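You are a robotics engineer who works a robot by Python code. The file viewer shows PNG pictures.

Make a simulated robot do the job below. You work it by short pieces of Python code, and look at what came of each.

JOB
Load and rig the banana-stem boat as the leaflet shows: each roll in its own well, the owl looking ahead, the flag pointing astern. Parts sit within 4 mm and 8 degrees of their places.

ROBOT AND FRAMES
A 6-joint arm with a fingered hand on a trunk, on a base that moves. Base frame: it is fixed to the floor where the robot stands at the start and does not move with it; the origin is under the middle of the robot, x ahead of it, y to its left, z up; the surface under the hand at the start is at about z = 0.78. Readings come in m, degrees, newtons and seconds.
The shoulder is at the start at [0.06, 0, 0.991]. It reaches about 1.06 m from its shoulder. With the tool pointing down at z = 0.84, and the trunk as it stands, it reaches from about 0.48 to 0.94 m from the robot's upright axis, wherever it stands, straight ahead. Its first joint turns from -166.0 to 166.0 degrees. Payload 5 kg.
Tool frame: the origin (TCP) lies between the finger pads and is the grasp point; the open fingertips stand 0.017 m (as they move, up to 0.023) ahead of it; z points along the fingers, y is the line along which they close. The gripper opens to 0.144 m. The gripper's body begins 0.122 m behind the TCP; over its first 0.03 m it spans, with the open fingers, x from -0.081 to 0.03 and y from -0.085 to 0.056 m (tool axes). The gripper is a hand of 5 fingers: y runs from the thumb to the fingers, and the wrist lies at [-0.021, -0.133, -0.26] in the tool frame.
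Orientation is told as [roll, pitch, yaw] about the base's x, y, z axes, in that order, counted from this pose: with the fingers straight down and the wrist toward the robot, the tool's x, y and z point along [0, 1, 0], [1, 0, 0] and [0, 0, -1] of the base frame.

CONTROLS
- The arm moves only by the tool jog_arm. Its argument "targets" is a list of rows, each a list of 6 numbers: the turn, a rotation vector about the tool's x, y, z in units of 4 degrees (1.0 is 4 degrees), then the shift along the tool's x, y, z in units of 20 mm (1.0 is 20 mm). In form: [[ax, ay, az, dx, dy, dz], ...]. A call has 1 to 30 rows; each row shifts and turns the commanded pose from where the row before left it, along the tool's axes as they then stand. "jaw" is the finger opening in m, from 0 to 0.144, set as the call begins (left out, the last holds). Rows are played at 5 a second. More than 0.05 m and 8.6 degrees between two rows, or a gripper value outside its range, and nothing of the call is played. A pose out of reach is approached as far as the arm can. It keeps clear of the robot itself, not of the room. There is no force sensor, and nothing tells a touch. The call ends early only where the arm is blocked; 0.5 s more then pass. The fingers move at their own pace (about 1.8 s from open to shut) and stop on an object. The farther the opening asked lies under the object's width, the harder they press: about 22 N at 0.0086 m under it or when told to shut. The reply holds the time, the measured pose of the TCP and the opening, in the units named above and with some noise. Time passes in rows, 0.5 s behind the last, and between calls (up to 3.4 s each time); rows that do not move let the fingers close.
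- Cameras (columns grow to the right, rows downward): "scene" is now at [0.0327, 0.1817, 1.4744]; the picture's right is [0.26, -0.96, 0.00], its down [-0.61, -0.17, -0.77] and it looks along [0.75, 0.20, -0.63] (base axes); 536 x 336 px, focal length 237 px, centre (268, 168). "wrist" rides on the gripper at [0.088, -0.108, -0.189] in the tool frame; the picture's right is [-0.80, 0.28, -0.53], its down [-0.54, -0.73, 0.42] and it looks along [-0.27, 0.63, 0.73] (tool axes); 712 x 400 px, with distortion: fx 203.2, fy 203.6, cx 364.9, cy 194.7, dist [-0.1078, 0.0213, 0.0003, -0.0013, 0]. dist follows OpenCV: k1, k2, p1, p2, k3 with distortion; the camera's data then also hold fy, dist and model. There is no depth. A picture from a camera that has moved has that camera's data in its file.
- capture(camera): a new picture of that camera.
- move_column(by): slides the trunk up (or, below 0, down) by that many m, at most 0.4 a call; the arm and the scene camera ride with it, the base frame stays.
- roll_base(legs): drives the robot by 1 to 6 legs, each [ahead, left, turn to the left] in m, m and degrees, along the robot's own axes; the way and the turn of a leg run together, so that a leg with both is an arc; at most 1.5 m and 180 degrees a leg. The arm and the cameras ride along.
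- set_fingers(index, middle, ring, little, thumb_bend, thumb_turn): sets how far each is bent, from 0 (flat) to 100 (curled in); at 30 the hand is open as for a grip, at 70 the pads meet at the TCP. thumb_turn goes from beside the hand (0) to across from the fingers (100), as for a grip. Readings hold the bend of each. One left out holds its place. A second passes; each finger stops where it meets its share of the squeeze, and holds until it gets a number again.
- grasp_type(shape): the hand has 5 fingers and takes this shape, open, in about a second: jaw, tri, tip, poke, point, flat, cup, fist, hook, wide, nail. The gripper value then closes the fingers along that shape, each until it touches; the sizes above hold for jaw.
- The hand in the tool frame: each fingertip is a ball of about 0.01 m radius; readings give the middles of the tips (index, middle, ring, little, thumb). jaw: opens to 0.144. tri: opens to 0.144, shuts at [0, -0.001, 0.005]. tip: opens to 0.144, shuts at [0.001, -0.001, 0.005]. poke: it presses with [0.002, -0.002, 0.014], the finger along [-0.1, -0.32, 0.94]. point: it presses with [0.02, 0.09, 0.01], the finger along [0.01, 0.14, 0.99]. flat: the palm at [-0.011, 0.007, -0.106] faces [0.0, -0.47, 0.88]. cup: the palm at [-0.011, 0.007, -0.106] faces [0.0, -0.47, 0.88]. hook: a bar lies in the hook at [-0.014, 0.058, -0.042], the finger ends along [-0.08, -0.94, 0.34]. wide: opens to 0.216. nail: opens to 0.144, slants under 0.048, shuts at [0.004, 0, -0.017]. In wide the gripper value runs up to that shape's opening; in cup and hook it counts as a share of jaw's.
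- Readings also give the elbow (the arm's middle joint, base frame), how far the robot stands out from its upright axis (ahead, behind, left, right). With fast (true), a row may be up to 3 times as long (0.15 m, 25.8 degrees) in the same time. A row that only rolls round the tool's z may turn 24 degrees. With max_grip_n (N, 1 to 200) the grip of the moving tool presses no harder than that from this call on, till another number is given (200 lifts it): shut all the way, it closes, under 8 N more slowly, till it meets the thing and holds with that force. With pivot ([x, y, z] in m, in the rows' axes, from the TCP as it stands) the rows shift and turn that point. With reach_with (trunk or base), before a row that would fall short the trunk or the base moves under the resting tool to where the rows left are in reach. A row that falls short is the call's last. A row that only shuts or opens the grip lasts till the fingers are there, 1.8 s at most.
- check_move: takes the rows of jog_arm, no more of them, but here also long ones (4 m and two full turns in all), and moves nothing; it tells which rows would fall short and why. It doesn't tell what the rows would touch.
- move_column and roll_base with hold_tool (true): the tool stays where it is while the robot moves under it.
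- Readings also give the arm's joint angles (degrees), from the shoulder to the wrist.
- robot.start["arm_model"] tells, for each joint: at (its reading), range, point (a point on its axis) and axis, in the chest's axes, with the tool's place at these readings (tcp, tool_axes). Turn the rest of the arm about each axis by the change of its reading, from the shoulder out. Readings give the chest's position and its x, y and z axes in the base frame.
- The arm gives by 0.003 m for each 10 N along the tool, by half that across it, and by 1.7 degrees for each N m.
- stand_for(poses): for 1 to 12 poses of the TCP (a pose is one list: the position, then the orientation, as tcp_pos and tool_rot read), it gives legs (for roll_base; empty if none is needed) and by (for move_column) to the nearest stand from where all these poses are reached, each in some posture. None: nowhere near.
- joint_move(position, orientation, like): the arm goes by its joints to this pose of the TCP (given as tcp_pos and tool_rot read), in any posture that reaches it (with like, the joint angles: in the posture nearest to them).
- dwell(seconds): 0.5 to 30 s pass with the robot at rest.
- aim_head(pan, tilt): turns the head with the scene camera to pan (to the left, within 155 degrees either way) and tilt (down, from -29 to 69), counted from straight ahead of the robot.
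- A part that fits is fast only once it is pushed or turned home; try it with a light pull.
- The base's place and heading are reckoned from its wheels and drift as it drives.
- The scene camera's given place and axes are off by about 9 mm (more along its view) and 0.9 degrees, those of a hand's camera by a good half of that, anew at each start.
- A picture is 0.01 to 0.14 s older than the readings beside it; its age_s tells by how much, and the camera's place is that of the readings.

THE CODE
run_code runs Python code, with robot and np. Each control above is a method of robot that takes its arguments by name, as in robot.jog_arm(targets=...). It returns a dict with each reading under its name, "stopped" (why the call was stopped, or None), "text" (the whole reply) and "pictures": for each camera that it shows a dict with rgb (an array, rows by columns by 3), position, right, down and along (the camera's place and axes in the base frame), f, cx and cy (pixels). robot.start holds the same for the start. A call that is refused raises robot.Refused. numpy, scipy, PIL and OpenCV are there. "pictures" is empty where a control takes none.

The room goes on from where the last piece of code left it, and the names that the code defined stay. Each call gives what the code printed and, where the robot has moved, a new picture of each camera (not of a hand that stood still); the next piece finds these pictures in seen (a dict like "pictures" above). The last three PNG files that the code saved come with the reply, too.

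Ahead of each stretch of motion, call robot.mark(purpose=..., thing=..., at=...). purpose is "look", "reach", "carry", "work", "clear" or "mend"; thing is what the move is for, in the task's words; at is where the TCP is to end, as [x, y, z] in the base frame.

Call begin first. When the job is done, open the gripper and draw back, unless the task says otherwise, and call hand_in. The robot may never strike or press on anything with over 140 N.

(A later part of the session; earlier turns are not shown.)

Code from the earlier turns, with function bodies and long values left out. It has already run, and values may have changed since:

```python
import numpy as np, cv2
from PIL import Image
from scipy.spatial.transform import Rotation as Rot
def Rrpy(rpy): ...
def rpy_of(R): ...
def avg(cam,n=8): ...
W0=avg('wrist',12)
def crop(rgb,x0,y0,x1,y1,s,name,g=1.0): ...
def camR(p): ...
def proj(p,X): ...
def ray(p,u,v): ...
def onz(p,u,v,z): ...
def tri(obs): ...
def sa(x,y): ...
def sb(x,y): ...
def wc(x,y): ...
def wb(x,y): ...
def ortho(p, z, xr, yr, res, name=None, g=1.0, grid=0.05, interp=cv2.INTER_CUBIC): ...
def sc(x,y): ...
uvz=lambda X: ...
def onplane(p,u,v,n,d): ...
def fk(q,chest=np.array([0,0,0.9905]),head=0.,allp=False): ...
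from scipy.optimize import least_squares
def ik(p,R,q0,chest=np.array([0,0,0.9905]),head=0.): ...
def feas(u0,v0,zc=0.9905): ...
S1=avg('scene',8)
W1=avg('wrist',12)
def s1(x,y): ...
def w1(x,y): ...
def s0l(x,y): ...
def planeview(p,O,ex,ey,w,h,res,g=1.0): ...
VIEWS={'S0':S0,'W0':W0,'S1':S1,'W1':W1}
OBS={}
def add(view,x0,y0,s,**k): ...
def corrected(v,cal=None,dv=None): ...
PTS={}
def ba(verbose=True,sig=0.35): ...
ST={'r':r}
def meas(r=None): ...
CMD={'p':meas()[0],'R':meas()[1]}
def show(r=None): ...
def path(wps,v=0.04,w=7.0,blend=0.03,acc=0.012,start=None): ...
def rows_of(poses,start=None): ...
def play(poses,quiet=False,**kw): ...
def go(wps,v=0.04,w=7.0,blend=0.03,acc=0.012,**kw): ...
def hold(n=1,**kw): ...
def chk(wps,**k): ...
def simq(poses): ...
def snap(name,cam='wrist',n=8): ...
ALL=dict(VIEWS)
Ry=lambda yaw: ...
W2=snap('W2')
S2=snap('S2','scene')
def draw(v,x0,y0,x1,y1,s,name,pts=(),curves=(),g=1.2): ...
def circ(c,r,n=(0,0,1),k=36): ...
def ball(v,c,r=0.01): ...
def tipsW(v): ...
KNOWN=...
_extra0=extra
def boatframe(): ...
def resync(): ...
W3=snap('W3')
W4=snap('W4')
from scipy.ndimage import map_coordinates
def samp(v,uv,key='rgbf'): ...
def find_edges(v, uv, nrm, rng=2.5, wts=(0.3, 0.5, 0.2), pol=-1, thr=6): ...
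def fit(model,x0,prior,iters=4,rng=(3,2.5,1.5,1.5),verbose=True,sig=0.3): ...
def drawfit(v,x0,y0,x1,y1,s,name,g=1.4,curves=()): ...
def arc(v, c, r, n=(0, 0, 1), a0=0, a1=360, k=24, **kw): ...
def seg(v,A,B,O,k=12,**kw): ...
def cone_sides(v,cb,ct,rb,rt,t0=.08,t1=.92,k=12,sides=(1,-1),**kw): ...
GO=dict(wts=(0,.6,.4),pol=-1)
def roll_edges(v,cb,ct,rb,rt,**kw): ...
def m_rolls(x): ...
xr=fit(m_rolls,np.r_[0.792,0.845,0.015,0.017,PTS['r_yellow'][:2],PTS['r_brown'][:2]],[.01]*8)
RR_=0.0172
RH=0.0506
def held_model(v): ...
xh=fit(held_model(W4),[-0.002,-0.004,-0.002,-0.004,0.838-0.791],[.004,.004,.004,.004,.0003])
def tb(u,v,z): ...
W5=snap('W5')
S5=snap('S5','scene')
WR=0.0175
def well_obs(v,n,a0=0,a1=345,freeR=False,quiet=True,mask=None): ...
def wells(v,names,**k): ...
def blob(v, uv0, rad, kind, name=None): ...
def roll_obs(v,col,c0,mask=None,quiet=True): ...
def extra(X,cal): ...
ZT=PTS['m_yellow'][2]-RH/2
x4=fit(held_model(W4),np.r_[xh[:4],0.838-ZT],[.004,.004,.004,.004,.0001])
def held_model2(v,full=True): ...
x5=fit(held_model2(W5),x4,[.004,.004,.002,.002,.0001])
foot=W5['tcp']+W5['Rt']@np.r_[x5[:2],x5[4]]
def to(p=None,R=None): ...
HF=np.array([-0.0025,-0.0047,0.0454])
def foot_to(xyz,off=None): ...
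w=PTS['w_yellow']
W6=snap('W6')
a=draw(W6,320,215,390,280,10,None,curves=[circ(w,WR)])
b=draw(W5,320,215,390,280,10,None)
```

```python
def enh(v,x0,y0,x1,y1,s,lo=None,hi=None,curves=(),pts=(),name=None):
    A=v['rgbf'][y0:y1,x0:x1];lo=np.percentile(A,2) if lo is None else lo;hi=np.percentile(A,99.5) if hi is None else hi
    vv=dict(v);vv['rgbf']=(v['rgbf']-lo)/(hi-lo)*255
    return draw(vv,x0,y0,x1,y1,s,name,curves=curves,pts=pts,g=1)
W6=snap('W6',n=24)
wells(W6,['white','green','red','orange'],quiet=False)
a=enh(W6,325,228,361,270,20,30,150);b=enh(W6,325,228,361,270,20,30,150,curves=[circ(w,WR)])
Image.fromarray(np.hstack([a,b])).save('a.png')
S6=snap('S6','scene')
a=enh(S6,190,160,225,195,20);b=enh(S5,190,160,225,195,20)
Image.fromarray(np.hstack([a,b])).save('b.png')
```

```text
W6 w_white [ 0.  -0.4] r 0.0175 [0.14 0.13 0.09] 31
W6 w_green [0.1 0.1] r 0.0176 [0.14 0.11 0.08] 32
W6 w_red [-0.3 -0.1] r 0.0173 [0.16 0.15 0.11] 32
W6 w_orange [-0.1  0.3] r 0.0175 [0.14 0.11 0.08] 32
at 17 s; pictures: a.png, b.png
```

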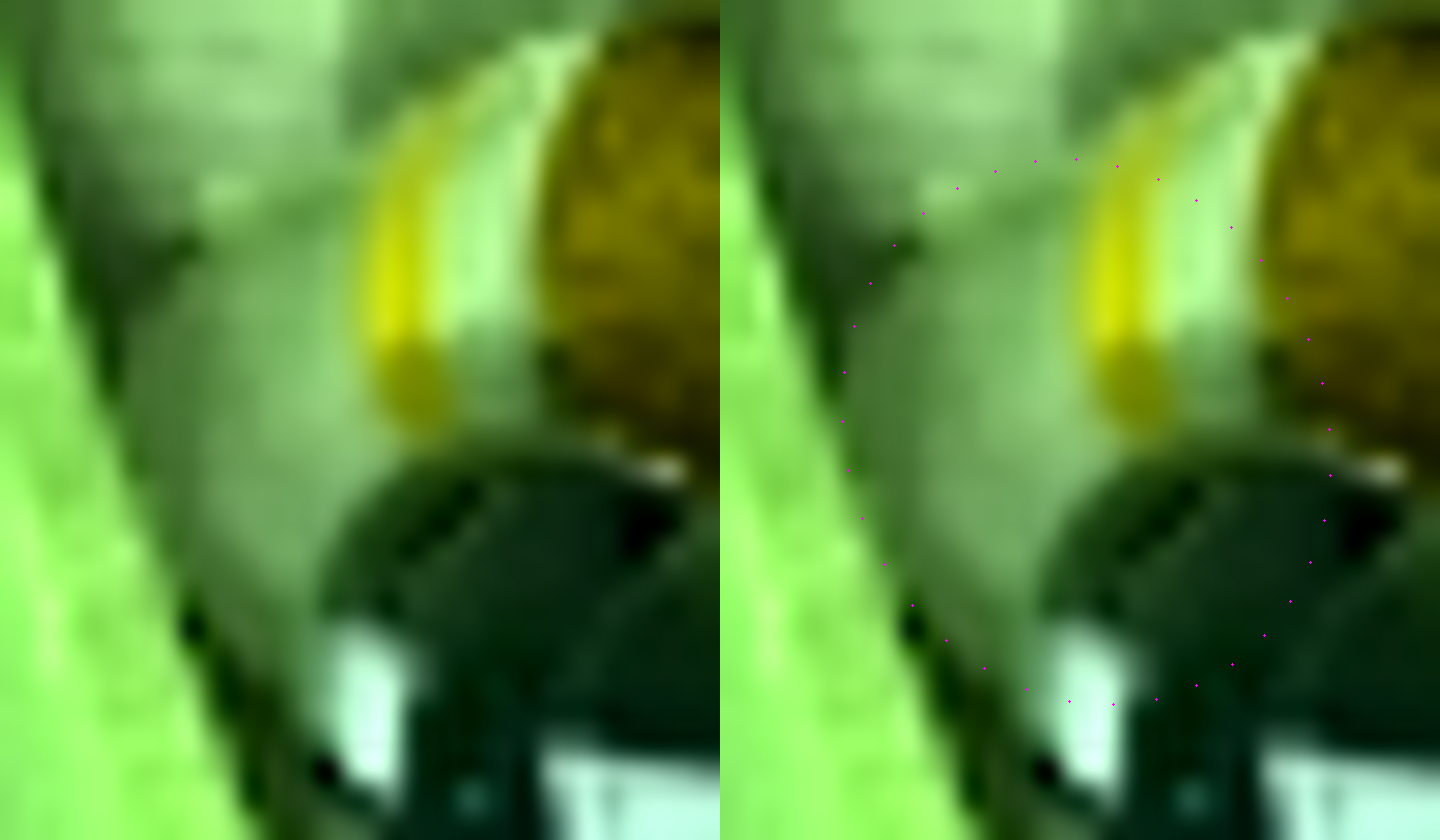

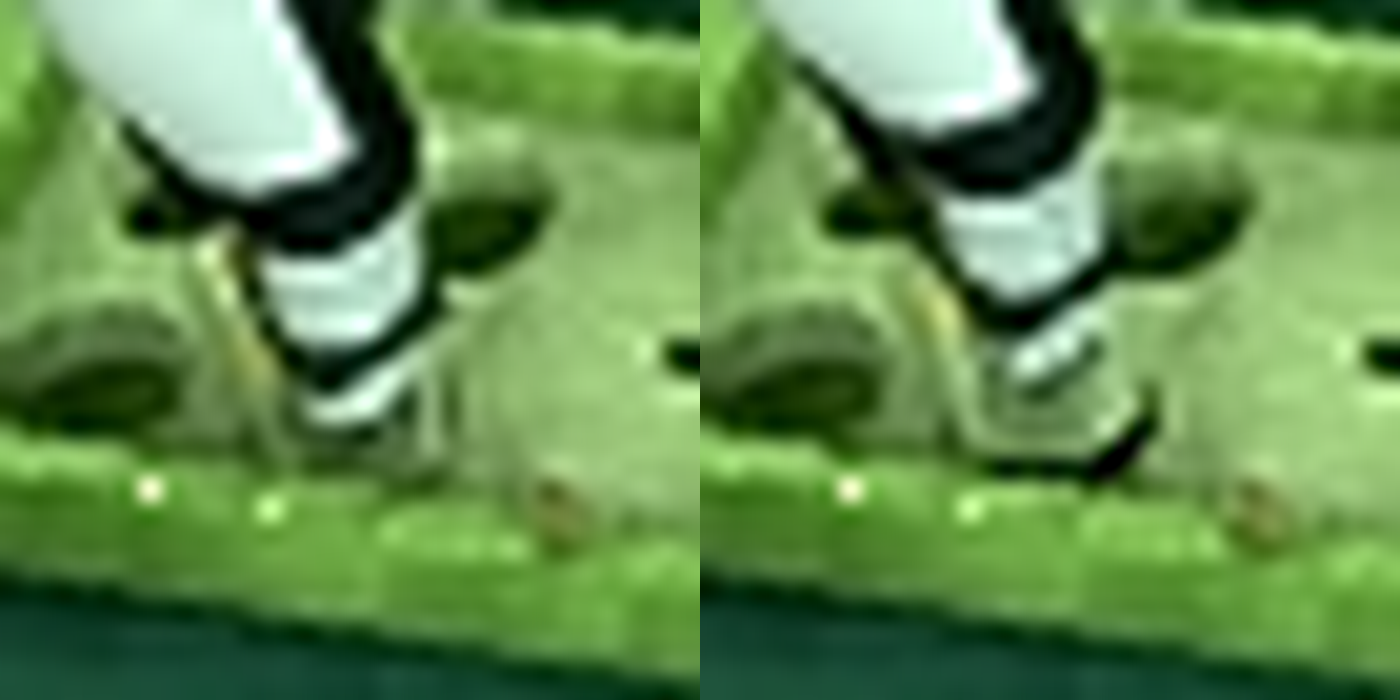

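```python
x5=fit(held_model2(W5),x4,[.004,.004,.002,.002,.0001]);e5=fit.E[0][1]
x4=fit(held_model(W4),x4,[.004,.004,.004,.004,.0001]);E4=[e for _,e in fit.E]
Rt=W6['Rt']
for nm,e in (('W5',e5),('W4',E4[0])):
    P=np.array([onz(W6,*q,w[2]+0.0007) for q in e]);d=(P-w)@Rt
    print(nm,[(int(np.degrees(np.arctan2(b,a))),round(np.hypot(a,b)*1e3,1)) for a,b,_ in d][::2])
# same for the side outline: distance of its plane from the well axis
for e in E4[2:]:
    if len(e)>3:
        r1=ray(W6,*e[0]);r2=ray(W6,*e[-1]);n=np.cross(r1,r2);n/=np.linalg.norm(n);print('side',(n@Rt).round(3),((W6['position']-w)@n*1e3).round(2))
```

```text
fit [-0.0014 -0.0048 -0.001  -0.0067  0.0454] sd*1e3 [0.37 0.38 2.43 2.05 0.1 ] n 21 mad px 0.14
fit [-0.0031 -0.0047 -0.0023 -0.0061  0.0454] sd*1e3 [0.2  0.19 0.22 0.24 0.1 ] n 42 mad px 0.16
W5 [(8, np.float64(15.8)), (-2, np.float64(17.0)), (-13, np.float64(18.1)), (-24, np.float64(17.9)), (-34, np.float64(18.3)), (-45, np.float64(19.0)), (-55, np.float64(19.0)), (-65, np.float64(19.4)), (-75, np.float64(19.6)), (-84, np.float64(19.2)), (-94, np.float64(18.7))]
W4 [(18, np.float64(15.6)), (-22, np.float64(17.0)), (-36, np.float64(18.3)), (-50, np.float64(19.3)), (-64, np.float64(19.3)), (-78, np.float64(19.7)), (-92, np.float64(19.8))]
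side [-0.817 -0.576  0.023] -15.66
at 17 s; pictures: none, as the robot has not moved
```

```python
for k in ('W1','W2','W3','W4','W5','W6'):
    v=ALL[k];print(k,(v['Rt'].T@(v['pos0']-v['tcp'])*1e3).round(2),np.degrees(Rot.from_matrix((v['Rt'].T@v['R0'])@(W1['Rt'].T@W1['R0']).T).as_rotvec()).round(2),proj(v,v['tcp']+v['Rt']@HF))
print((w-W6['tcp'])@W6['Rt'])
for v in (W5,W6):
    P=[]
    for q in e5:
        d=v['Rt'].T@ray(v,*q);o=v['Rt'].T@(v['position']-v['tcp']);P.append((o+d*(0.0454-o[2])/d[2])[:2])
    print((np.array(P)[::4]*1e3).round(1).tolist())
```

```text
W1 [  87.79 -107.08 -189.75] [0. 0. 0.] [[343.1512 249.8808]]
W2 [  89.66 -107.06 -190.5 ] [0.06 0.01 0.08] [[343.7546 250.7415]]
W3 [  88.72 -106.24 -190.21] [-0.06  0.09  0.11] [[343.0136 250.8771]]
W4 [  88.81 -106.21 -190.11] [-0.07  0.08  0.1 ] [[343.0366 250.9283]]
W5 [  89.02 -107.28 -190.07] [-0.14  0.21  0.11] [[344.003 251.037]]
W6 [  86.96 -107.16 -187.29] [-0.1   0.17  0.06] [[343.5342 249.6834]]
[-0.0028 -0.0039  0.046 ]
[[14.3, -0.1], [16.3, -6.8], [13.7, -13.1], [9.5, -18.4], [3.6, -21.7], [-3.1, -21.4]]
[[12.8, -1.4], [14.8, -8.1], [12.2, -14.3], [8.1, -19.5], [2.3, -22.8], [-4.4, -22.5]]
at 17 s; pictures: none, as the robot has not moved
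```

```python
r=ST['r'];print(r['pictures'].keys())
for c,p in r['pictures'].items(): print(c,p['position'],p['age_s'])
print(W6['pos0'],seen['wrist']['position'] if 'wrist' in seen else None)
c=robot.capture(camera='wrist');print({k:v for k,v in c.items() if k!='pictures'})
print(robot.check_move(targets=[[0,0,0,0,0,0]]))
```

```text
dict_keys([])
[0.4493 0.4982 1.0397] [0.4493 0.4982 1.0397]
{'stopped': None, 'text': 'taken', 'taken': ''}
{'stopped': None, 'text': 'every row is in reach\nfingertips at the last pose, as now bent (base frame): [[0.595, 0.548, 0.845], [0.591, 0.521, 0.934], [0.608, 0.504, 0.944], [0.62, 0.493, 0.95], [0.566, 0.51, 0.847]]', 'every row is in reach': '', 'fingertips at the last pose, as now bent (base frame)': [[0.595, 0.548, 0.845], [0.591, 0.521, 0.934], [0.608, 0.504, 0.944], [0.62, 0.493, 0.95], [0.566, 0.51, 0.847]], 'pictures': {}}
at 17 s; pictures: scene, wrist
```

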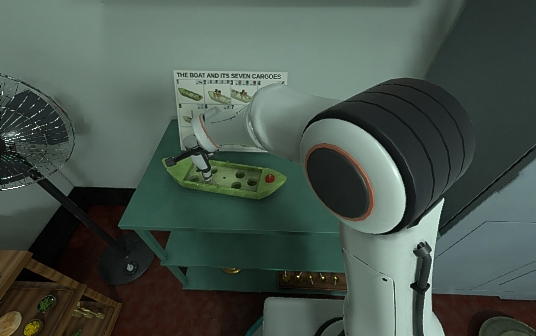

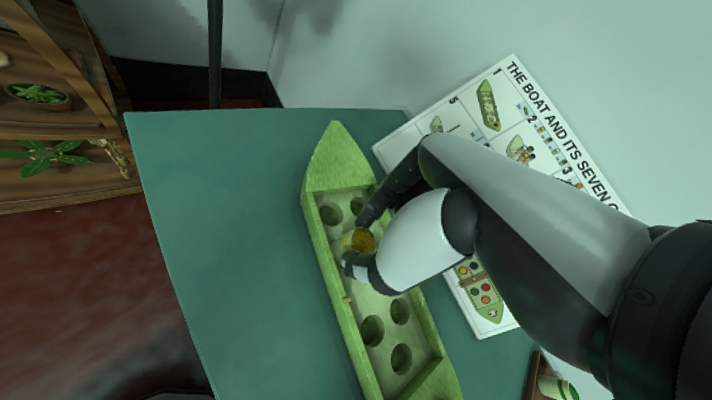

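```python
from scipy.ndimage import gaussian_filter
def gray(v):
    if 'gray' not in v: v['gray']=((v['rgbf']/255.)**2.2@np.array([.3,.5,.2]))**(1/2.2)*255
    return v['gray']
def patch(v,X,n,half,res):
    n=np.array(n,float);a=np.cross(n,[0.3,0.9,0.1]);a/=np.linalg.norm(a);b=np.cross(n,a);t=np.arange(-half,half+res/2,res);A,B=np.meshgrid(t,t)
    uv=proj(v,X+A.reshape(-1,1)*a+B.reshape(-1,1)*b)
    H,W=gray(v).shape
    if uv.min()<1 or uv[:,0].max()>W-1 or uv[:,1].max()>H-1: return None,a,b,uv
    return map_coordinates(gray(v),[uv[:,1]-.5,uv[:,0]-.5],order=3).reshape(A.shape),a,b,uv
HANDPOLY=np.array([(712,215),(650,220),(520,160),(440,127),(415,133),(385,165),(355,205),(352,235),(335,255),(330,285),(315,320),(330,335),(365,325),(420,290),(478,262),(500,310),(560,362),(605,385),(605,400),(712,400)],np.int32)
HM=np.zeros((400,712),np.uint8);cv2.fillPoly(HM,[HANDPOLY],1)
def inhand(uv): 
    q=np.clip(uv.astype(int),0,[711,399]);return HM[q[:,1],q[:,0]]>0
def tie(X,n,A,B,half=0.014,res=0.0005,blur=2.0):
    pa,a,b,ua=patch(A,X,n,half,res);pb,_,_,ub=patch(B,X,n,half+10*res,res)
    if pa is None or pb is None: return None
    if (A['cam']=='wrist' and inhand(ua).any()) or (B['cam']=='wrist' and inhand(ub).any()): return None
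    f=lambda p:(gaussian_filter(p,blur)-gaussian_filter(p,blur*5)).astype(np.float32)
    pa,pb=f(pa),f(pb);M=np.array([[1,0,10],[0,1,10]],np.float32)
    gy,gx=np.gradient(pa);ev=np.linalg.eigvalsh(np.array([[(gx*gx).mean(),(gx*gy).mean()],[(gx*gy).mean(),(gy*gy).mean()]]))
    if ev[0]<0.35: return None
    try: cc,M=cv2.findTransformECC(pa,pb,M,cv2.MOTION_TRANSLATION,(3,60,1e-5),None,1)
    except cv2.error: return None
    if cc<0.85: return None
    return proj(B,X+(M[0,2]-10)*res*a+(M[1,2]-10)*res*b)[0],cc
L=np.array([PTS[n] for n in PTS if n[:2]=='l_' or n[:4]=='leaf']);LC=L.mean(0);LN=np.linalg.svd(L-LC)[2][2];LN*=-np.sign(LN[0])
LX=np.cross([0,0,1],LN);LX/=np.linalg.norm(LX);LY=np.cross(LN,LX);LO=PTS['leafBL']-LN*((PTS['leafBL']-LC)@LN);print(LN,LX,LY)
grid=[LO+a*LX+b*LY for a in np.arange(0.02,0.41,0.025) for b in np.arange(0.02,0.29,0.025)]
cor=[]
for X in grid:
    t=tie(X,LN,W5,W6)
    if t: cor.append((X,t[0]))
print(len(cor))
for n in ('white','green','red','orange'):
    X=onz(W5,*OBS['w_'+n]['W5'],w[2]);cor.append((X,np.array(OBS['w_'+n]['W6'])))
# far points by plain tracking
g5,g6=[np.clip(gray(v)*1.5,0,255).astype(np.uint8) for v in (W5,W6)]
p5=np.array([[131,121],[266,74],[47,98],[40,157],[110,145]],np.float32);p6,stt,_=cv2.calcOpticalFlowPyrLK(g5,g6,p5-0.5,None,winSize=(13,13));p6+=0.5
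cor.append((onz(W5,*p5[0],0.786),p6[0]));cor.append((onz(W5,*p5[1],0.1),p6[1]))
Xs=np.array([c[0] for c in cor]);us=np.array([c[1] for c in cor])
def pnp(v,Xs,us):
    s=least_squares(lambda d:(proj(corrected(v,None,d),Xs)-us).ravel(),np.zeros(6),loss='soft_l1',f_scale=0.2,x_scale=.001)
    print(v['name'],'rot',np.degrees(s.x[:3]).round(2),'shift mm',(s.x[3:]*1e3).round(2),'rms',s.fun.std().round(2),'sd',(np.sqrt(np.diag(np.linalg.inv(s.jac.T@s.jac)))*0.15*1e3).round(2));return s.x
pnp(W6,Xs,us);print(W5['dv'])
```

```text
[-0.8461 -0.2553  0.468 ] [ 0.2889 -0.9574  0.    ] [0.448  0.1352 0.8837]
27
W6 rot [ 0.17  0.01 -0.03] shift mm [-0.56 -0.4   1.28] rms 0.14 sd [0.4  0.36 0.37 0.12 0.18 0.15]
[ 0.0003 -0.      0.0009 -0.      0.      0.    ]
at 17 s; pictures: none, as the robot has not moved
```

```python
d6=pnp(W6,Xs,us);W6.update(corrected(W6,None,d6))
def tocam(v,X): return camR(v).T@(np.array(X)-v['position'])
def fromcam(v,c): return v['position']+camR(v)@c
for nm,h in (('HF',HF),('x5',np.r_[x5[:2],x5[4]])):
    F5=W5['tcp']+W5['Rt']@h;F6=fromcam(W6,tocam(W5,F5))
    print(nm,((F5-w)*1e3).round(2),((F6-w)*1e3).round(2),'tool',((F6-w)@W6['Rt']*1e3).round(2))
P=np.array([onz(W6,*q,w[2]+0.0007) for q in e5]);d=(P-w)@Rt
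print([(int(np.degrees(np.arctan2(b,a))),float(round(np.hypot(a,b)*1e3,1))) for a,b,_ in d][::2])
print(W5['pos0'],W6['pos0'])
```

```text
W6 rot [ 0.17  0.01 -0.03] shift mm [-0.56 -0.4   1.28] rms 0.14 sd [0.4  0.36 0.37 0.12 0.18 0.15]
HF [-0.97 -2.75 14.38] [ 0.49 -1.73 -0.89] tool [-1.44 -1.08  0.89]
x5 [-1.9  -2.19 14.38] [-0.44 -1.17 -0.89] tool [-0.36 -1.19  0.89]
[(10, 16.0), (-1, 17.2), (-12, 18.2), (-23, 18.0), (-33, 18.2), (-43, 18.9), (-54, 18.9), (-64, 19.2), (-74, 19.3), (-84, 19.0), (-94, 18.4)]
[0.4471 0.4968 1.0561] [0.4493 0.4982 1.0397]
at 17 s; pictures: none, as the robot has not moved
```

```python
sh=W6['Rt']@np.array([0.0007,0.0017,0])
p=CMD['p'].copy();R=CMD['R']
play([(p+sh*0.5+[0,0,0.002],R),(p+sh+[0,0,0.002],R),(p+sh+[0,0,0.0],R),(p+sh+[0,0,-0.002],R)])
W7=snap('W7');print(W7['pos0'],W7['Rt'].T@(W7['pos0']-W7['tcp']))
a=enh(W7,320,215,390,280,10,20,170,curves=[circ(w,WR)]);b=enh(W6,320,215,390,280,10,20,170)
Image.fromarray(np.hstack([a,b])).save('a.png')
```

```text
t 18.6 tcp [0.5832, 0.5324, 0.8487] rot [0.1, 0.3, 52.8] w 0.0263 stop None | cmd [0.5829 0.5337 0.8486] [ 0.   0.  52.8] 
 q [-38.6, 17.3, 0.0, 108.3, -8.7, 20.4, 0.0] tips [[0.0011, 0.0212, 0.0064], [-0.0127, -0.0029, -0.0829], [-0.0362, -0.0056, -0.0929], [-0.0524, -0.0082, -0.0994], [0.0007, -0.0267, 0.0035]] bend [63.0, 100.0, 100.0, 100.0, 61.0, 100.0] chest [0.177, -0.0119, 0.9901]
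[0.4504 0.4998 1.0387] [ 0.0864 -0.1073 -0.1893]
at 19 s; pictures: scene, wrist, a.png
```

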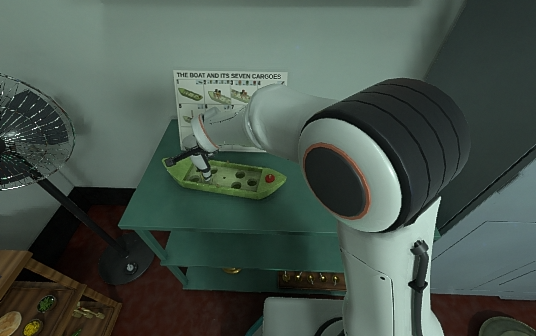

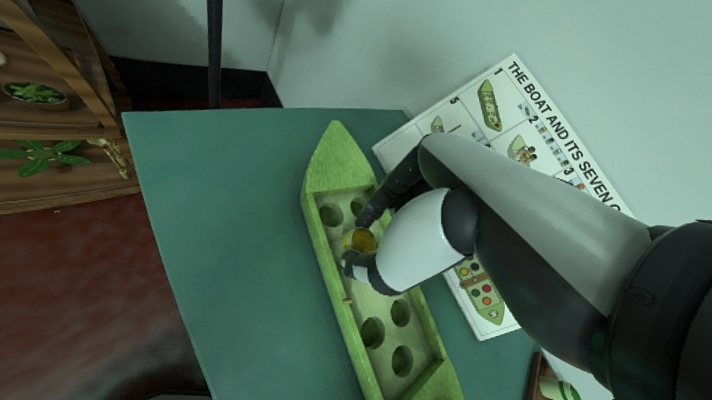

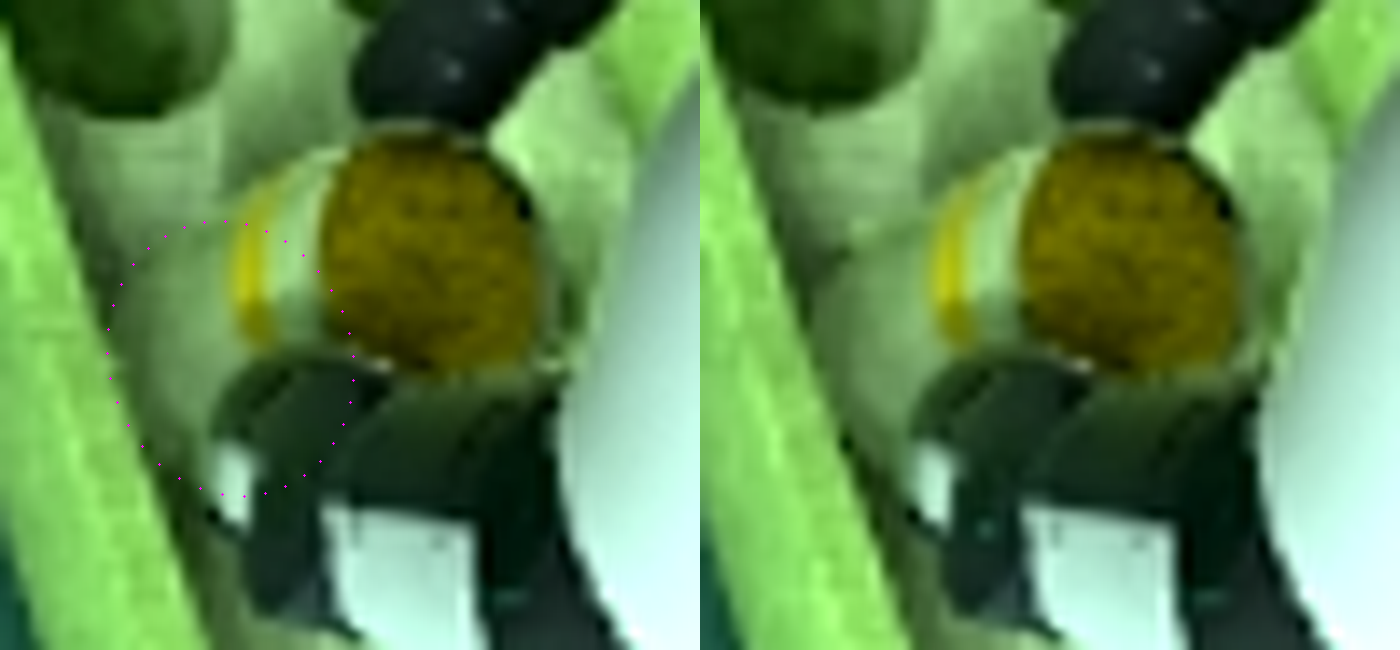

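```python
p=CMD['p'].copy();R=CMD['R']
play([(p+[0,0,-d],R) for d in (0.002,0.005,0.008,0.0105,0.012)])
W8=snap('W8');print(W8['pos0'],W8['Rt'].T@(W8['pos0']-W8['tcp']))
a=enh(W8,320,215,390,280,10,20,170,curves=[circ(w,WR)]);b=enh(W7,320,215,390,280,10,20,170)
Image.fromarray(np.hstack([a,b])).save('a.png')
```

```text
t 19.8 tcp [0.5827, 0.5325, 0.8387] rot [0.1, 0.2, 52.8] w 0.0267 stop None | cmd [0.5829 0.5337 0.8366] [ 0.   0.  52.8] 
 q [-38.7, 18.2, 0.0, 108.7, -8.8, 18.7, 1.1] tips [[0.0011, 0.0212, 0.0064], [-0.0127, -0.0029, -0.0829], [-0.0362, -0.0056, -0.0929], [-0.0524, -0.0082, -0.0994], [0.0007, -0.0267, 0.0035]] bend [63.0, 100.0, 100.0, 100.0, 61.0, 100.0] chest [0.1769, -0.0121, 0.9902]
[0.4511 0.5012 1.0271] [ 0.0862 -0.1052 -0.1879]
at 20 s; pictures: scene, wrist, a.png
```

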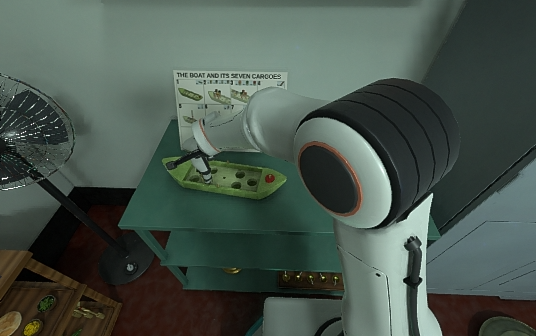

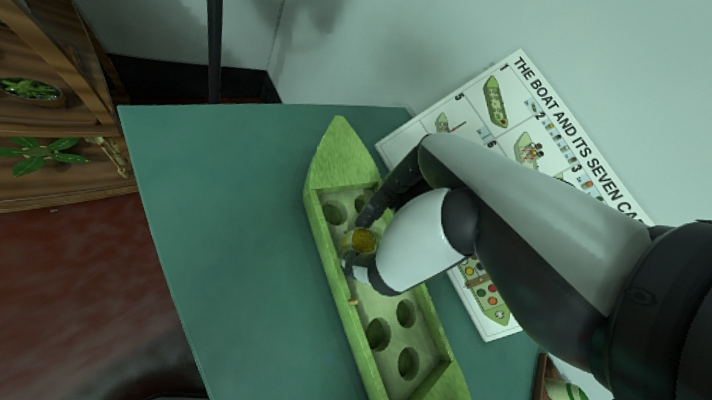

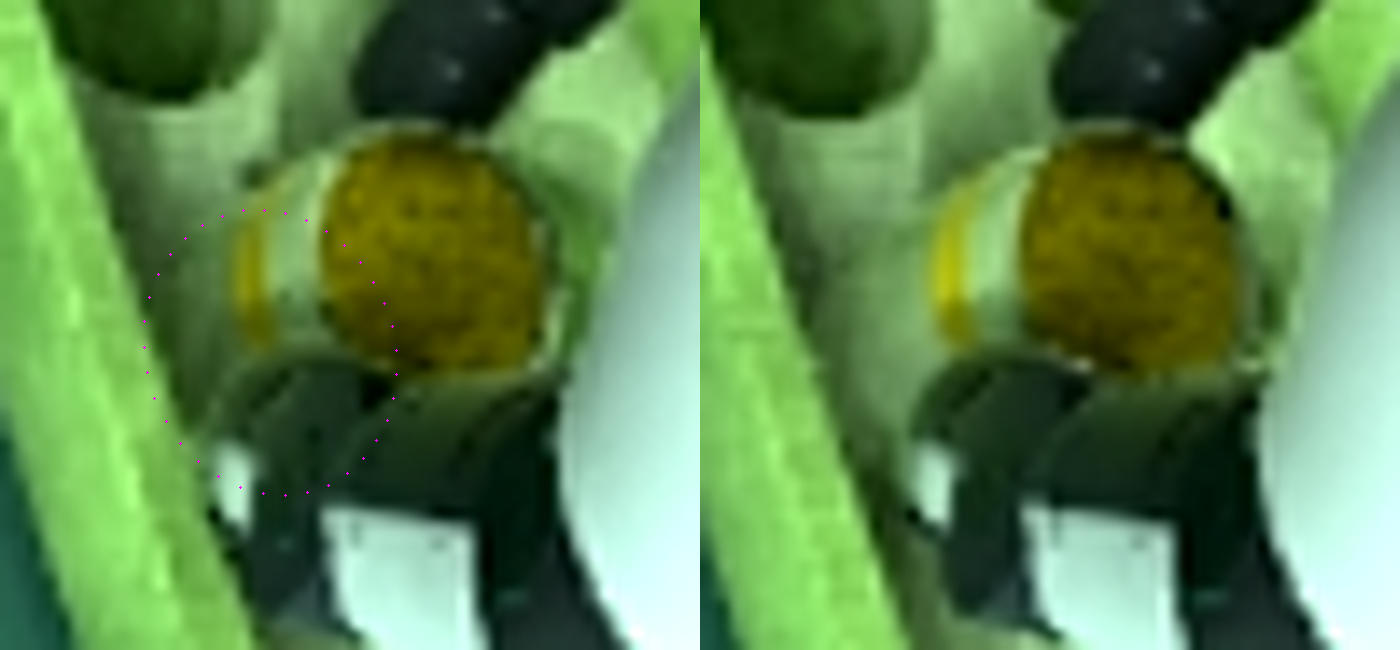

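```python
r=robot.dwell(seconds=0.5);ST['r']=r;show()
W8b=snap('W8b');print(W8b['pos0'],W8b['Rt'].T@(W8b['pos0']-W8b['tcp']))
for v in (W7,W8,W8b):
    cor=[]
    for X in grid:
        t=tie(X,LN,W5,v)
        if t: cor.append((X,t[0]))
    wells(v,['white','green','red','orange'])
    for n in ('white','green','red','orange'): cor.append((onz(W5,*OBS['w_'+n]['W5'],w[2]),np.array(OBS['w_'+n][v['name']])))
    d=pnp(v,np.array([c[0] for c in cor]),np.array([c[1] for c in cor]));v.update(corrected(v,None,d))
    print('  foot',((fromcam(v,tocam(W5,W5['tcp']+W5['Rt']@HF))-w)*1e3).round(1),((v['tcp']+v['Rt']@HF-w)*1e3).round(1))
def m(x):
    return [arc(v,PTS['w_'+n]-[0,0,x[0]],WR,(0,0,1),135,225,14,o=dict(wts=(.3,.6,.1),pol=1,thr=4)) for v in (W1,W5) for n in (['white','yellow','green','red','orange','black'] if v is W1 else ['white','green','red','orange'])]
fit(m,[0.015],[0.005]);drawfit(W5,345,290,420,385,10,'a.png');
```

```text
t 20.3 tcp [0.5827, 0.5325, 0.8387] rot [0.1, 0.2, 52.8] w 0.0267 stop None | cmd [0.5829 0.5337 0.8366] [ 0.   0.  52.8] 
 q [-38.7, 18.2, 0.0, 108.7, -8.8, 18.8, 1.1] tips [[0.0011, 0.0212, 0.0064], [-0.0127, -0.0029, -0.0829], [-0.0362, -0.0056, -0.0929], [-0.0524, -0.0082, -0.0994], [0.0007, -0.0267, 0.0035]] bend [63.0, 100.0, 100.0, 100.0, 61.0, 100.0] chest [0.1769, -0.0121, 0.9901]
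[0.4511 0.5012 1.027 ] [ 0.0862 -0.1052 -0.1878]
W7 rot [ 0.16 -0.01 -0.03] shift mm [-1.09 -0.09  0.42] rms 0.11 sd [0.48 1.01 0.6  0.15 0.28 0.39]
  foot [ 1.3  0.2 -2.6] [-0.   1.5 -2.4]
W8 rot [ 0.2  -0.08 -0.04] shift mm [-2.34 -0.83  1.18] rms 0.14 sd [0.45 0.96 0.58 0.14 0.27 0.38]
  foot [  1.1   1.1 -13.2] [ -0.5   1.6 -12.4]
W8b rot [ 0.2  -0.09 -0.03] shift mm [-2.46 -0.77  1.22] rms 0.13 sd [0.46 0.97 0.59 0.14 0.27 0.38]
  foot [  1.    1.2 -13.2] [ -0.5   1.6 -12.4]
fit [0.0145] sd*1e3 [0.12] n 122 mad px 0.26
at 20 s; pictures: scene, wrist, a.png
```

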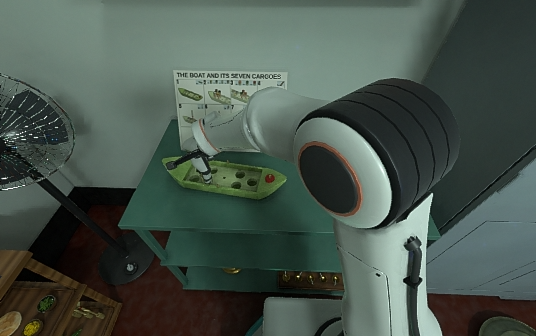

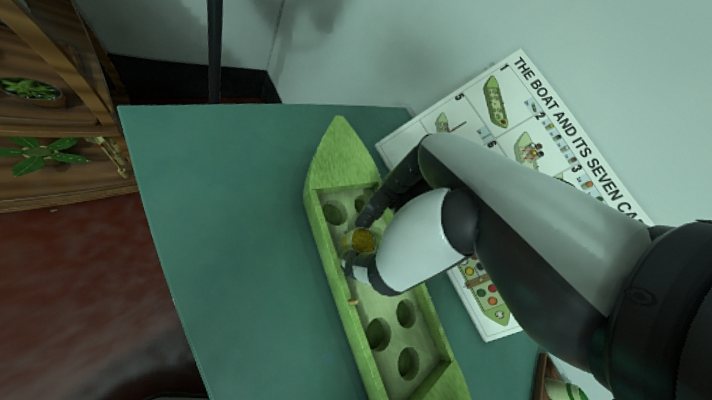

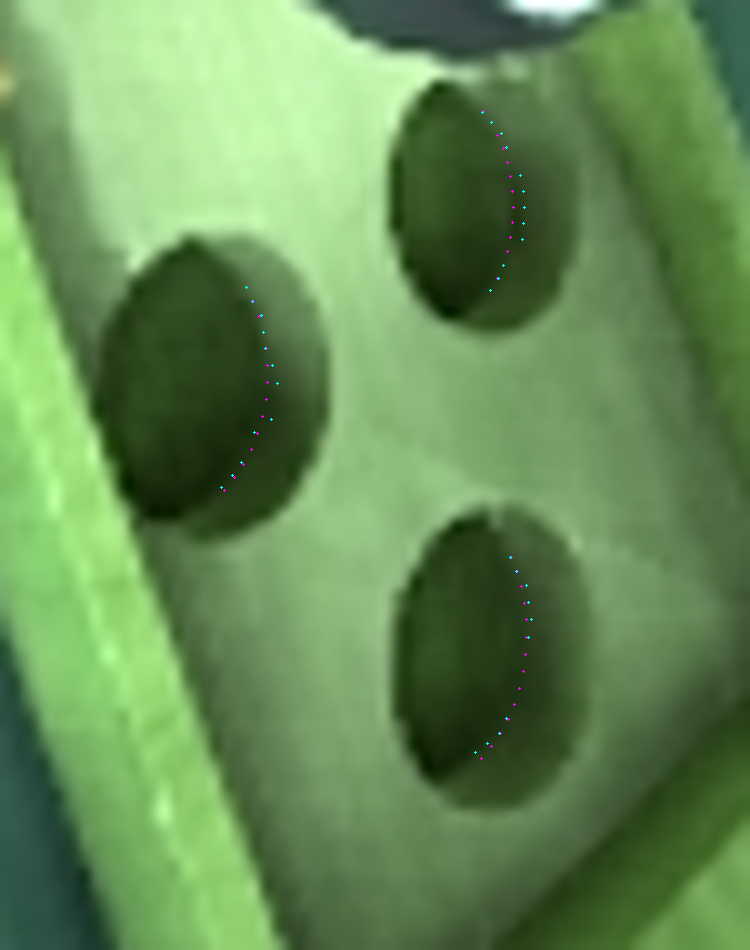

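```python
robot.mark(purpose="work",thing="yellow roll: press it home in its well",at=[0.583,0.532,0.837])
p=CMD['p'].copy();R=CMD['R']
play([(p+[0,0,-d],R) for d in (0.0012,0.0025)])
W9=snap('W9');print(W9['pos0'],W9['Rt'].T@(W9['pos0']-W9['tcp']))
def hshift(A,B,box):
    x0,y0,x1,y1=box;f=lambda v,m:(gaussian_filter(gray(v),.7)-gaussian_filter(gray(v),4))[y0-m:y1+m,x0-m:x1+m].astype(np.float32)
    M=np.array([[1,0,4],[0,1,4]],np.float32);cc,M=cv2.findTransformECC(f(A,0),f(B,4),M,cv2.MOTION_TRANSLATION,(3,60,1e-5),None,1);return (M[:,2]-4).round(2),round(cc,2)
for v in (W6,W7,W8,W9): print(v['name'],hshift(W5,v,(435,190,485,255)),hshift(W5,v,(352,232,376,252)),hshift(W5,v,(342,262,375,282)))
```

```text
t 21.0 tcp [0.5827, 0.5321, 0.8384] rot [0.1, 0.1, 52.8] w 0.0271 stop None | cmd [0.5829 0.5337 0.8341] [ 0.   0.  52.8] 
 q [-38.6, 18.2, 0.0, 108.8, -8.6, 18.5, 1.0] tips [[0.0011, 0.0212, 0.0064], [-0.0127, -0.0029, -0.0829], [-0.0362, -0.0056, -0.0929], [-0.0524, -0.0082, -0.0994], [0.0007, -0.0267, 0.0035]] bend [63.0, 100.0, 100.0, 100.0, 61.0, 100.0] chest [0.1768, -0.0121, 0.9901]
[0.4491 0.5003 1.0272] [ 0.0875 -0.1064 -0.1885]
W6 (array([ 0.06, -0.01], dtype=float32), 0.99) (array([-0.2 , -0.42], dtype=float32), 0.87) (array([-0.15, -0.41], dtype=float32), 0.95)
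W7 (array([0.06, 0.  ], dtype=float32), 0.99) (array([-0.31, -0.31], dtype=float32), 0.83) (array([-0.14, -0.38], dtype=float32), 0.95)
W8 (array([ 0.08, -0.03], dtype=float32), 0.99) (array([ 0.24, -1.27], dtype=float32), 0.74) (array([-0.29, -0.21], dtype=float32), 0.92)
W9 (array([ 0.09, -0.08], dtype=float32), 0.99) (array([ 0.6 , -1.52], dtype=float32), 0.67) (array([-0.33, -0.3 ], dtype=float32), 0.91)
at 21 s; pictures: scene, wrist
```

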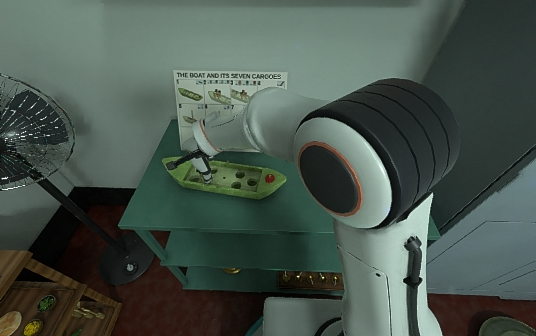

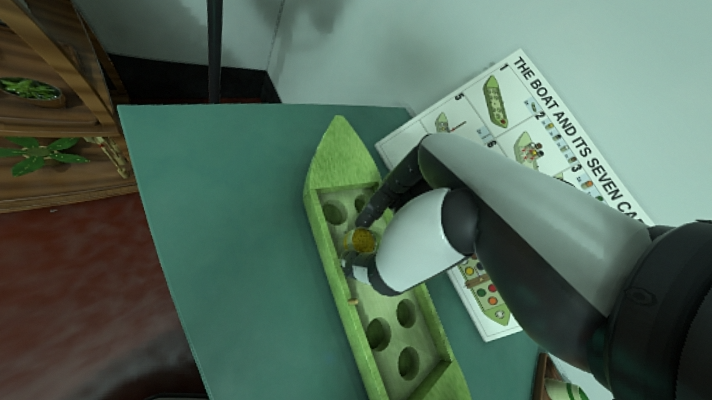

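```python
def reloc(v,ref=W5,names=('white','green','red','orange')):
    cor=[]
    for X in grid:
        t=tie(X,LN,ref,v)
        if t: cor.append((X,t[0]))
    wells(v,names)
    for n in names: cor.append((onz(ref,*OBS['w_'+n][ref['name']],w[2]),np.array(OBS['w_'+n][v['name']])))
    d=pnp(v,np.array([c[0] for c in cor]),np.array([c[1] for c in cor]));v.update(corrected(v,None,d));v['dv']=d
reloc(W9)
fc=tocam(W5,W5['tcp']+W5['Rt']@HF)
for v in (W5,W6,W7,W8,W9):
    g=corrected(v);print(v['name'],'given',((fromcam(g,fc)-w)*1e3).round(1),'tcp',((v['tcp']+v['Rt']@HF-w)*1e3).round(1),'pnp',((fromcam(v,fc)-w)*1e3).round(1),'cmd',((v['cmd'][0]+v['cmd'][1]@HF-w)*1e3).round(1),
      '| rot given',np.degrees(Rot.from_matrix(camR(g)@camR(W5).T).as_rotvec()).round(2),'pnp',np.degrees(Rot.from_matrix(camR(v)@camR(W5).T).as_rotvec()).round(2),'tcp',np.degrees(Rot.from_matrix(v['Rt']@W5['Rt'].T).as_rotvec()).round(2))
ROLL={}
for col,vs in dict(black=(S1,S2,W0),white=(S1,W0),orange=(S1,S2,W0),green=(S2,W0,W2),red=(S1,S2,W0),brown=(W2,W3,S2)).items():
    def m(x):
        out=[]
        for v in vs: out+=roll_edges(v,np.r_[x[:2],ZT],np.r_[x[:2],ZT+RH],RR_,RR_)
        return out
    print(col,end=' ');ROLL[col]=fit(m,PTS['r_'+col][:2]+[0.001,0],[.004,.004],rng=(1.5,1.2,1,1))
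```

```text
W9 rot [ 0.25 -0.02 -0.06] shift mm [-0.47 -0.62  0.4 ] rms 0.16 sd [0.46 0.94 0.58 0.14 0.27 0.37]
W5 given [-0.9 -3.  14.3] tcp [-1.  -2.8 14.4] pnp [-1.  -2.8 14.4] cmd [-1.6 -1.6 16.9] | rot given [-0.02  0.   -0.05] pnp [0. 0. 0.] tcp [0. 0. 0.]
W6 given [ 1.1 -2.  -2.2] tcp [-0.7 -0.5  0.6] pnp [ 0.5 -1.7 -0.9] cmd [-0.6  1.2 -0.5] | rot given [-0.15  0.05  0.01] pnp [ 0.02  0.06 -0.02] tcp [-0.08  0.06 -0.  ]
W7 given [ 2.4 -0.3 -3.1] tcp [-0.   1.5 -2.4] pnp [ 1.3  0.2 -2.6] cmd [-0.1  3.  -2.5] | rot given [-0.15  0.    0.01] pnp [ 0.02 -0.01 -0.02] tcp [-0.08  0.06 -0.  ]
W8 given [  3.1   1.2 -14.7] tcp [ -0.5   1.6 -12.4] pnp [  1.1   1.1 -13.2] cmd [ -0.1   3.  -14.5] | rot given [-0.12 -0.01  0.03] pnp [ 0.08 -0.09 -0.01] tcp [0. 0. 0.]
W9 given [  1.6   0.5 -14.3] tcp [ -0.4   1.3 -12.7] pnp [  1.2   0.8 -13.7] cmd [ -0.1   3.  -17. ] | rot given [-0.09 -0.13  0.08] pnp [ 0.16 -0.15  0.02] tcp [ 0.08 -0.06 -0.  ]
black fit [0.9852 0.0143] sd*1e3 [0.27 0.17] n 180 mad px 0.20
white fit [1.0316 0.0588] sd*1e3 [0.43 0.22] n 85 mad px 0.20
orange fit [ 1.0102 -0.0319] sd*1e3 [0.29 0.17] n 176 mad px 0.22
green fit [0.9872 0.1522] sd*1e3 [0.16 0.1 ] n 159 mad px 0.18
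red fit [0.6502 0.051 ] sd*1e3 [0.15 0.1 ] n 182 mad px 0.13
brown fit [ 0.9111 -0.0474] sd*1e3 [0.08 0.1 ] n 180 mad px 0.20
at 21 s; pictures: none, as the robot has not moved
```

```python
def leave_to(dest,Rd,via_R,zc=0.915,jaw=0.044,thing='',nxt='',unload=0.003):
    p=CMD['p'].copy();R=CMD['R']
    robot.mark(purpose="clear",thing=thing,at=[float(p[0]),float(p[1]),zc])
    play([(p+[0,0,unload*.6],R),(p+[0,0,unload],R)],jaw=jaw,quiet=True)
    ps=path([(np.r_[p[:2],zc],R,0.03),(tb(0.76,0.02,0.925),via_R),(np.r_[dest[:2],zc],Rd),(dest,Rd,0.025)],blend=0.045)
    play(ps[:4],quiet=True) if False else None
    robot.mark(purpose="reach",thing=nxt,at=[float(dest[0]),float(dest[1]),0.839])
    return play(ps)
GOFF=np.array([-0.0003,-0.0045,0])
def pick_pose(col,yaw,z): return np.r_[ROLL[col],z]-Ry(yaw)@GOFF
yaw=-7
wp=[(np.r_[CMD['p'][:2],0.915],CMD['R'],0.03),(tb(0.76,0.02,0.925),Ry(20)),(pick_pose('black',yaw,0.915),Ry(yaw)),(pick_pose('black',yaw,0.84),Ry(yaw))]
print(simq(path(wp,blend=0.045)).round(1)[::2]);chk(wp)
```

```text
[[-38.9  18.1 108.5 -10.   19.2   2.    0. ]
 [-38.8  14.5 106.2 -10.5  25.9  -1.    0. ]
 [-36.1   9.9 107.8 -12.2  29.5  -0.5   0. ]
 [-29.6   4.8 113.7 -14.   28.7   2.5   0. ]
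 [-22.3   0.9 117.7 -14.6  28.5   3.5   0. ]
 [-14.3  -1.4 119.9 -14.3  28.7   3.    0. ]
 [ -6.2  -0.4 118.7 -13.   28.8   1.    0. ]
 [  0.8   5.4 112.3 -11.9  29.4  -1.    0. ]
 [  6.5  12.4 104.  -12.5  31.   -1.1   0. ]
 [ 11.1  20.3  93.6 -14.5  34.    0.1   0. ]
 [ 14.9  29.1  81.3 -17.4  38.3   1.9   0. ]
 [ 15.8  34.2  80.3 -17.9  33.7   5.5   0. ]
 [ 15.9  35.8  81.7 -18.   30.3   7.5   0. ]]
25 every row is in reach
fingertips at the last pose, as now bent (base frame): [[1.012, 0.012, 0.833], [0.987, 0.002, 0.922], [0.981, -0.022, 0.932], [0.977, -0.037, 0.939], [0.965, 0.018, 0.835]]
at 21 s; pictures: scene, wrist
```

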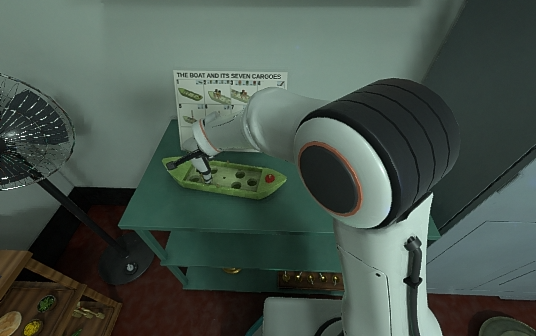

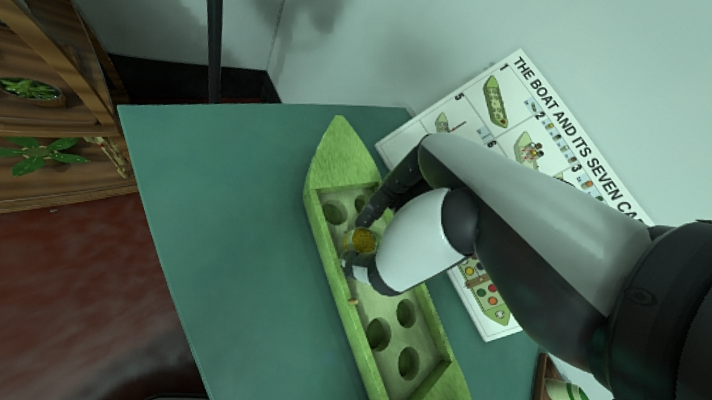

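```python
def release(thing,zc=0.895,jaw=0.046,unload=0.004,name=None):
    p=CMD['p'].copy();R=CMD['R']
    robot.mark(purpose="clear",thing=thing,at=[float(p[0]),float(p[1]),zc])
    s=(p+[0,0,unload],R)
    play([(p+[0,0,unload*.6],R),s,s]+path([(np.r_[p[:2],zc],R,0.025)],start=s),jaw=jaw)
    if name: return snap(name)
def fly_pick(col,yaw,z=0.868,jaw=0.056,name=None,via=None):
    d=pick_pose(col,yaw,z);Rd=Ry(yaw);y0=rpy_of(CMD['R'])[2]
    robot.mark(purpose="reach",thing=col+" roll",at=[float(d[0]),float(d[1]),0.838])
    go([(via if via is not None else tb(0.76,0.02,0.925),Ry(y0+(yaw-y0)*.55)),(np.r_[d[:2],0.915],Rd),(d,Rd,0.025)],blend=0.045,jaw=jaw)
    return snap(name)
W10=release('yellow roll',name='W10')
W11=fly_pick('black',-7,name='W11')
cs=[circ(np.r_[ROLL[c],z],RR_) for c in ROLL for z in (ZT,ZT+RH)]
draw(W11,250,150,470,400,4.5,'a.png',curves=cs,g=1.4);crop(W10['rgb'],260,130,460,400,4,'b.png',1.3)
```

```text
t 22.9 tcp [0.5828, 0.5316, 0.8957] rot [0.1, 0.2, 52.8] w 0.045 stop None | cmd [0.5829 0.5337 0.895 ] [ 0.   0.  52.8] 
 q [-38.8, 13.7, 0.0, 106.0, -9.8, 27.2, -2.2] tips [[0.0, 0.0327, 0.0061], [-0.0135, -0.0063, -0.0675], [-0.0345, -0.0105, -0.0788], [-0.0517, -0.011, -0.0879], [-0.0011, -0.0345, 0.0037]] bend [56.0, 93.0, 95.0, 96.0, 57.0, 100.0] chest [0.177, -0.012, 0.99]
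t 28.3 tcp [0.992, 0.0119, 0.8669] rot [0.0, 0.0, -6.8] w 0.0576 stop None | cmd [0.9897 0.014  0.868 ] [ 0.  0. -7.] 
 q [16.0, 34.2, 0.0, 80.0, -17.5, 34.1, 4.7] tips [[-0.0001, 0.0382, 0.0056], [-0.0122, -0.005, -0.0667], [-0.0345, -0.0105, -0.0788], [-0.0517, -0.011, -0.0879], [0.0001, -0.0396, 0.0045]] bend [54.0, 93.0, 95.0, 96.0, 55.0, 100.0] chest [0.1777, -0.0123, 0.9906]
at 28 s; pictures: scene, wrist, a.png, b.png
```

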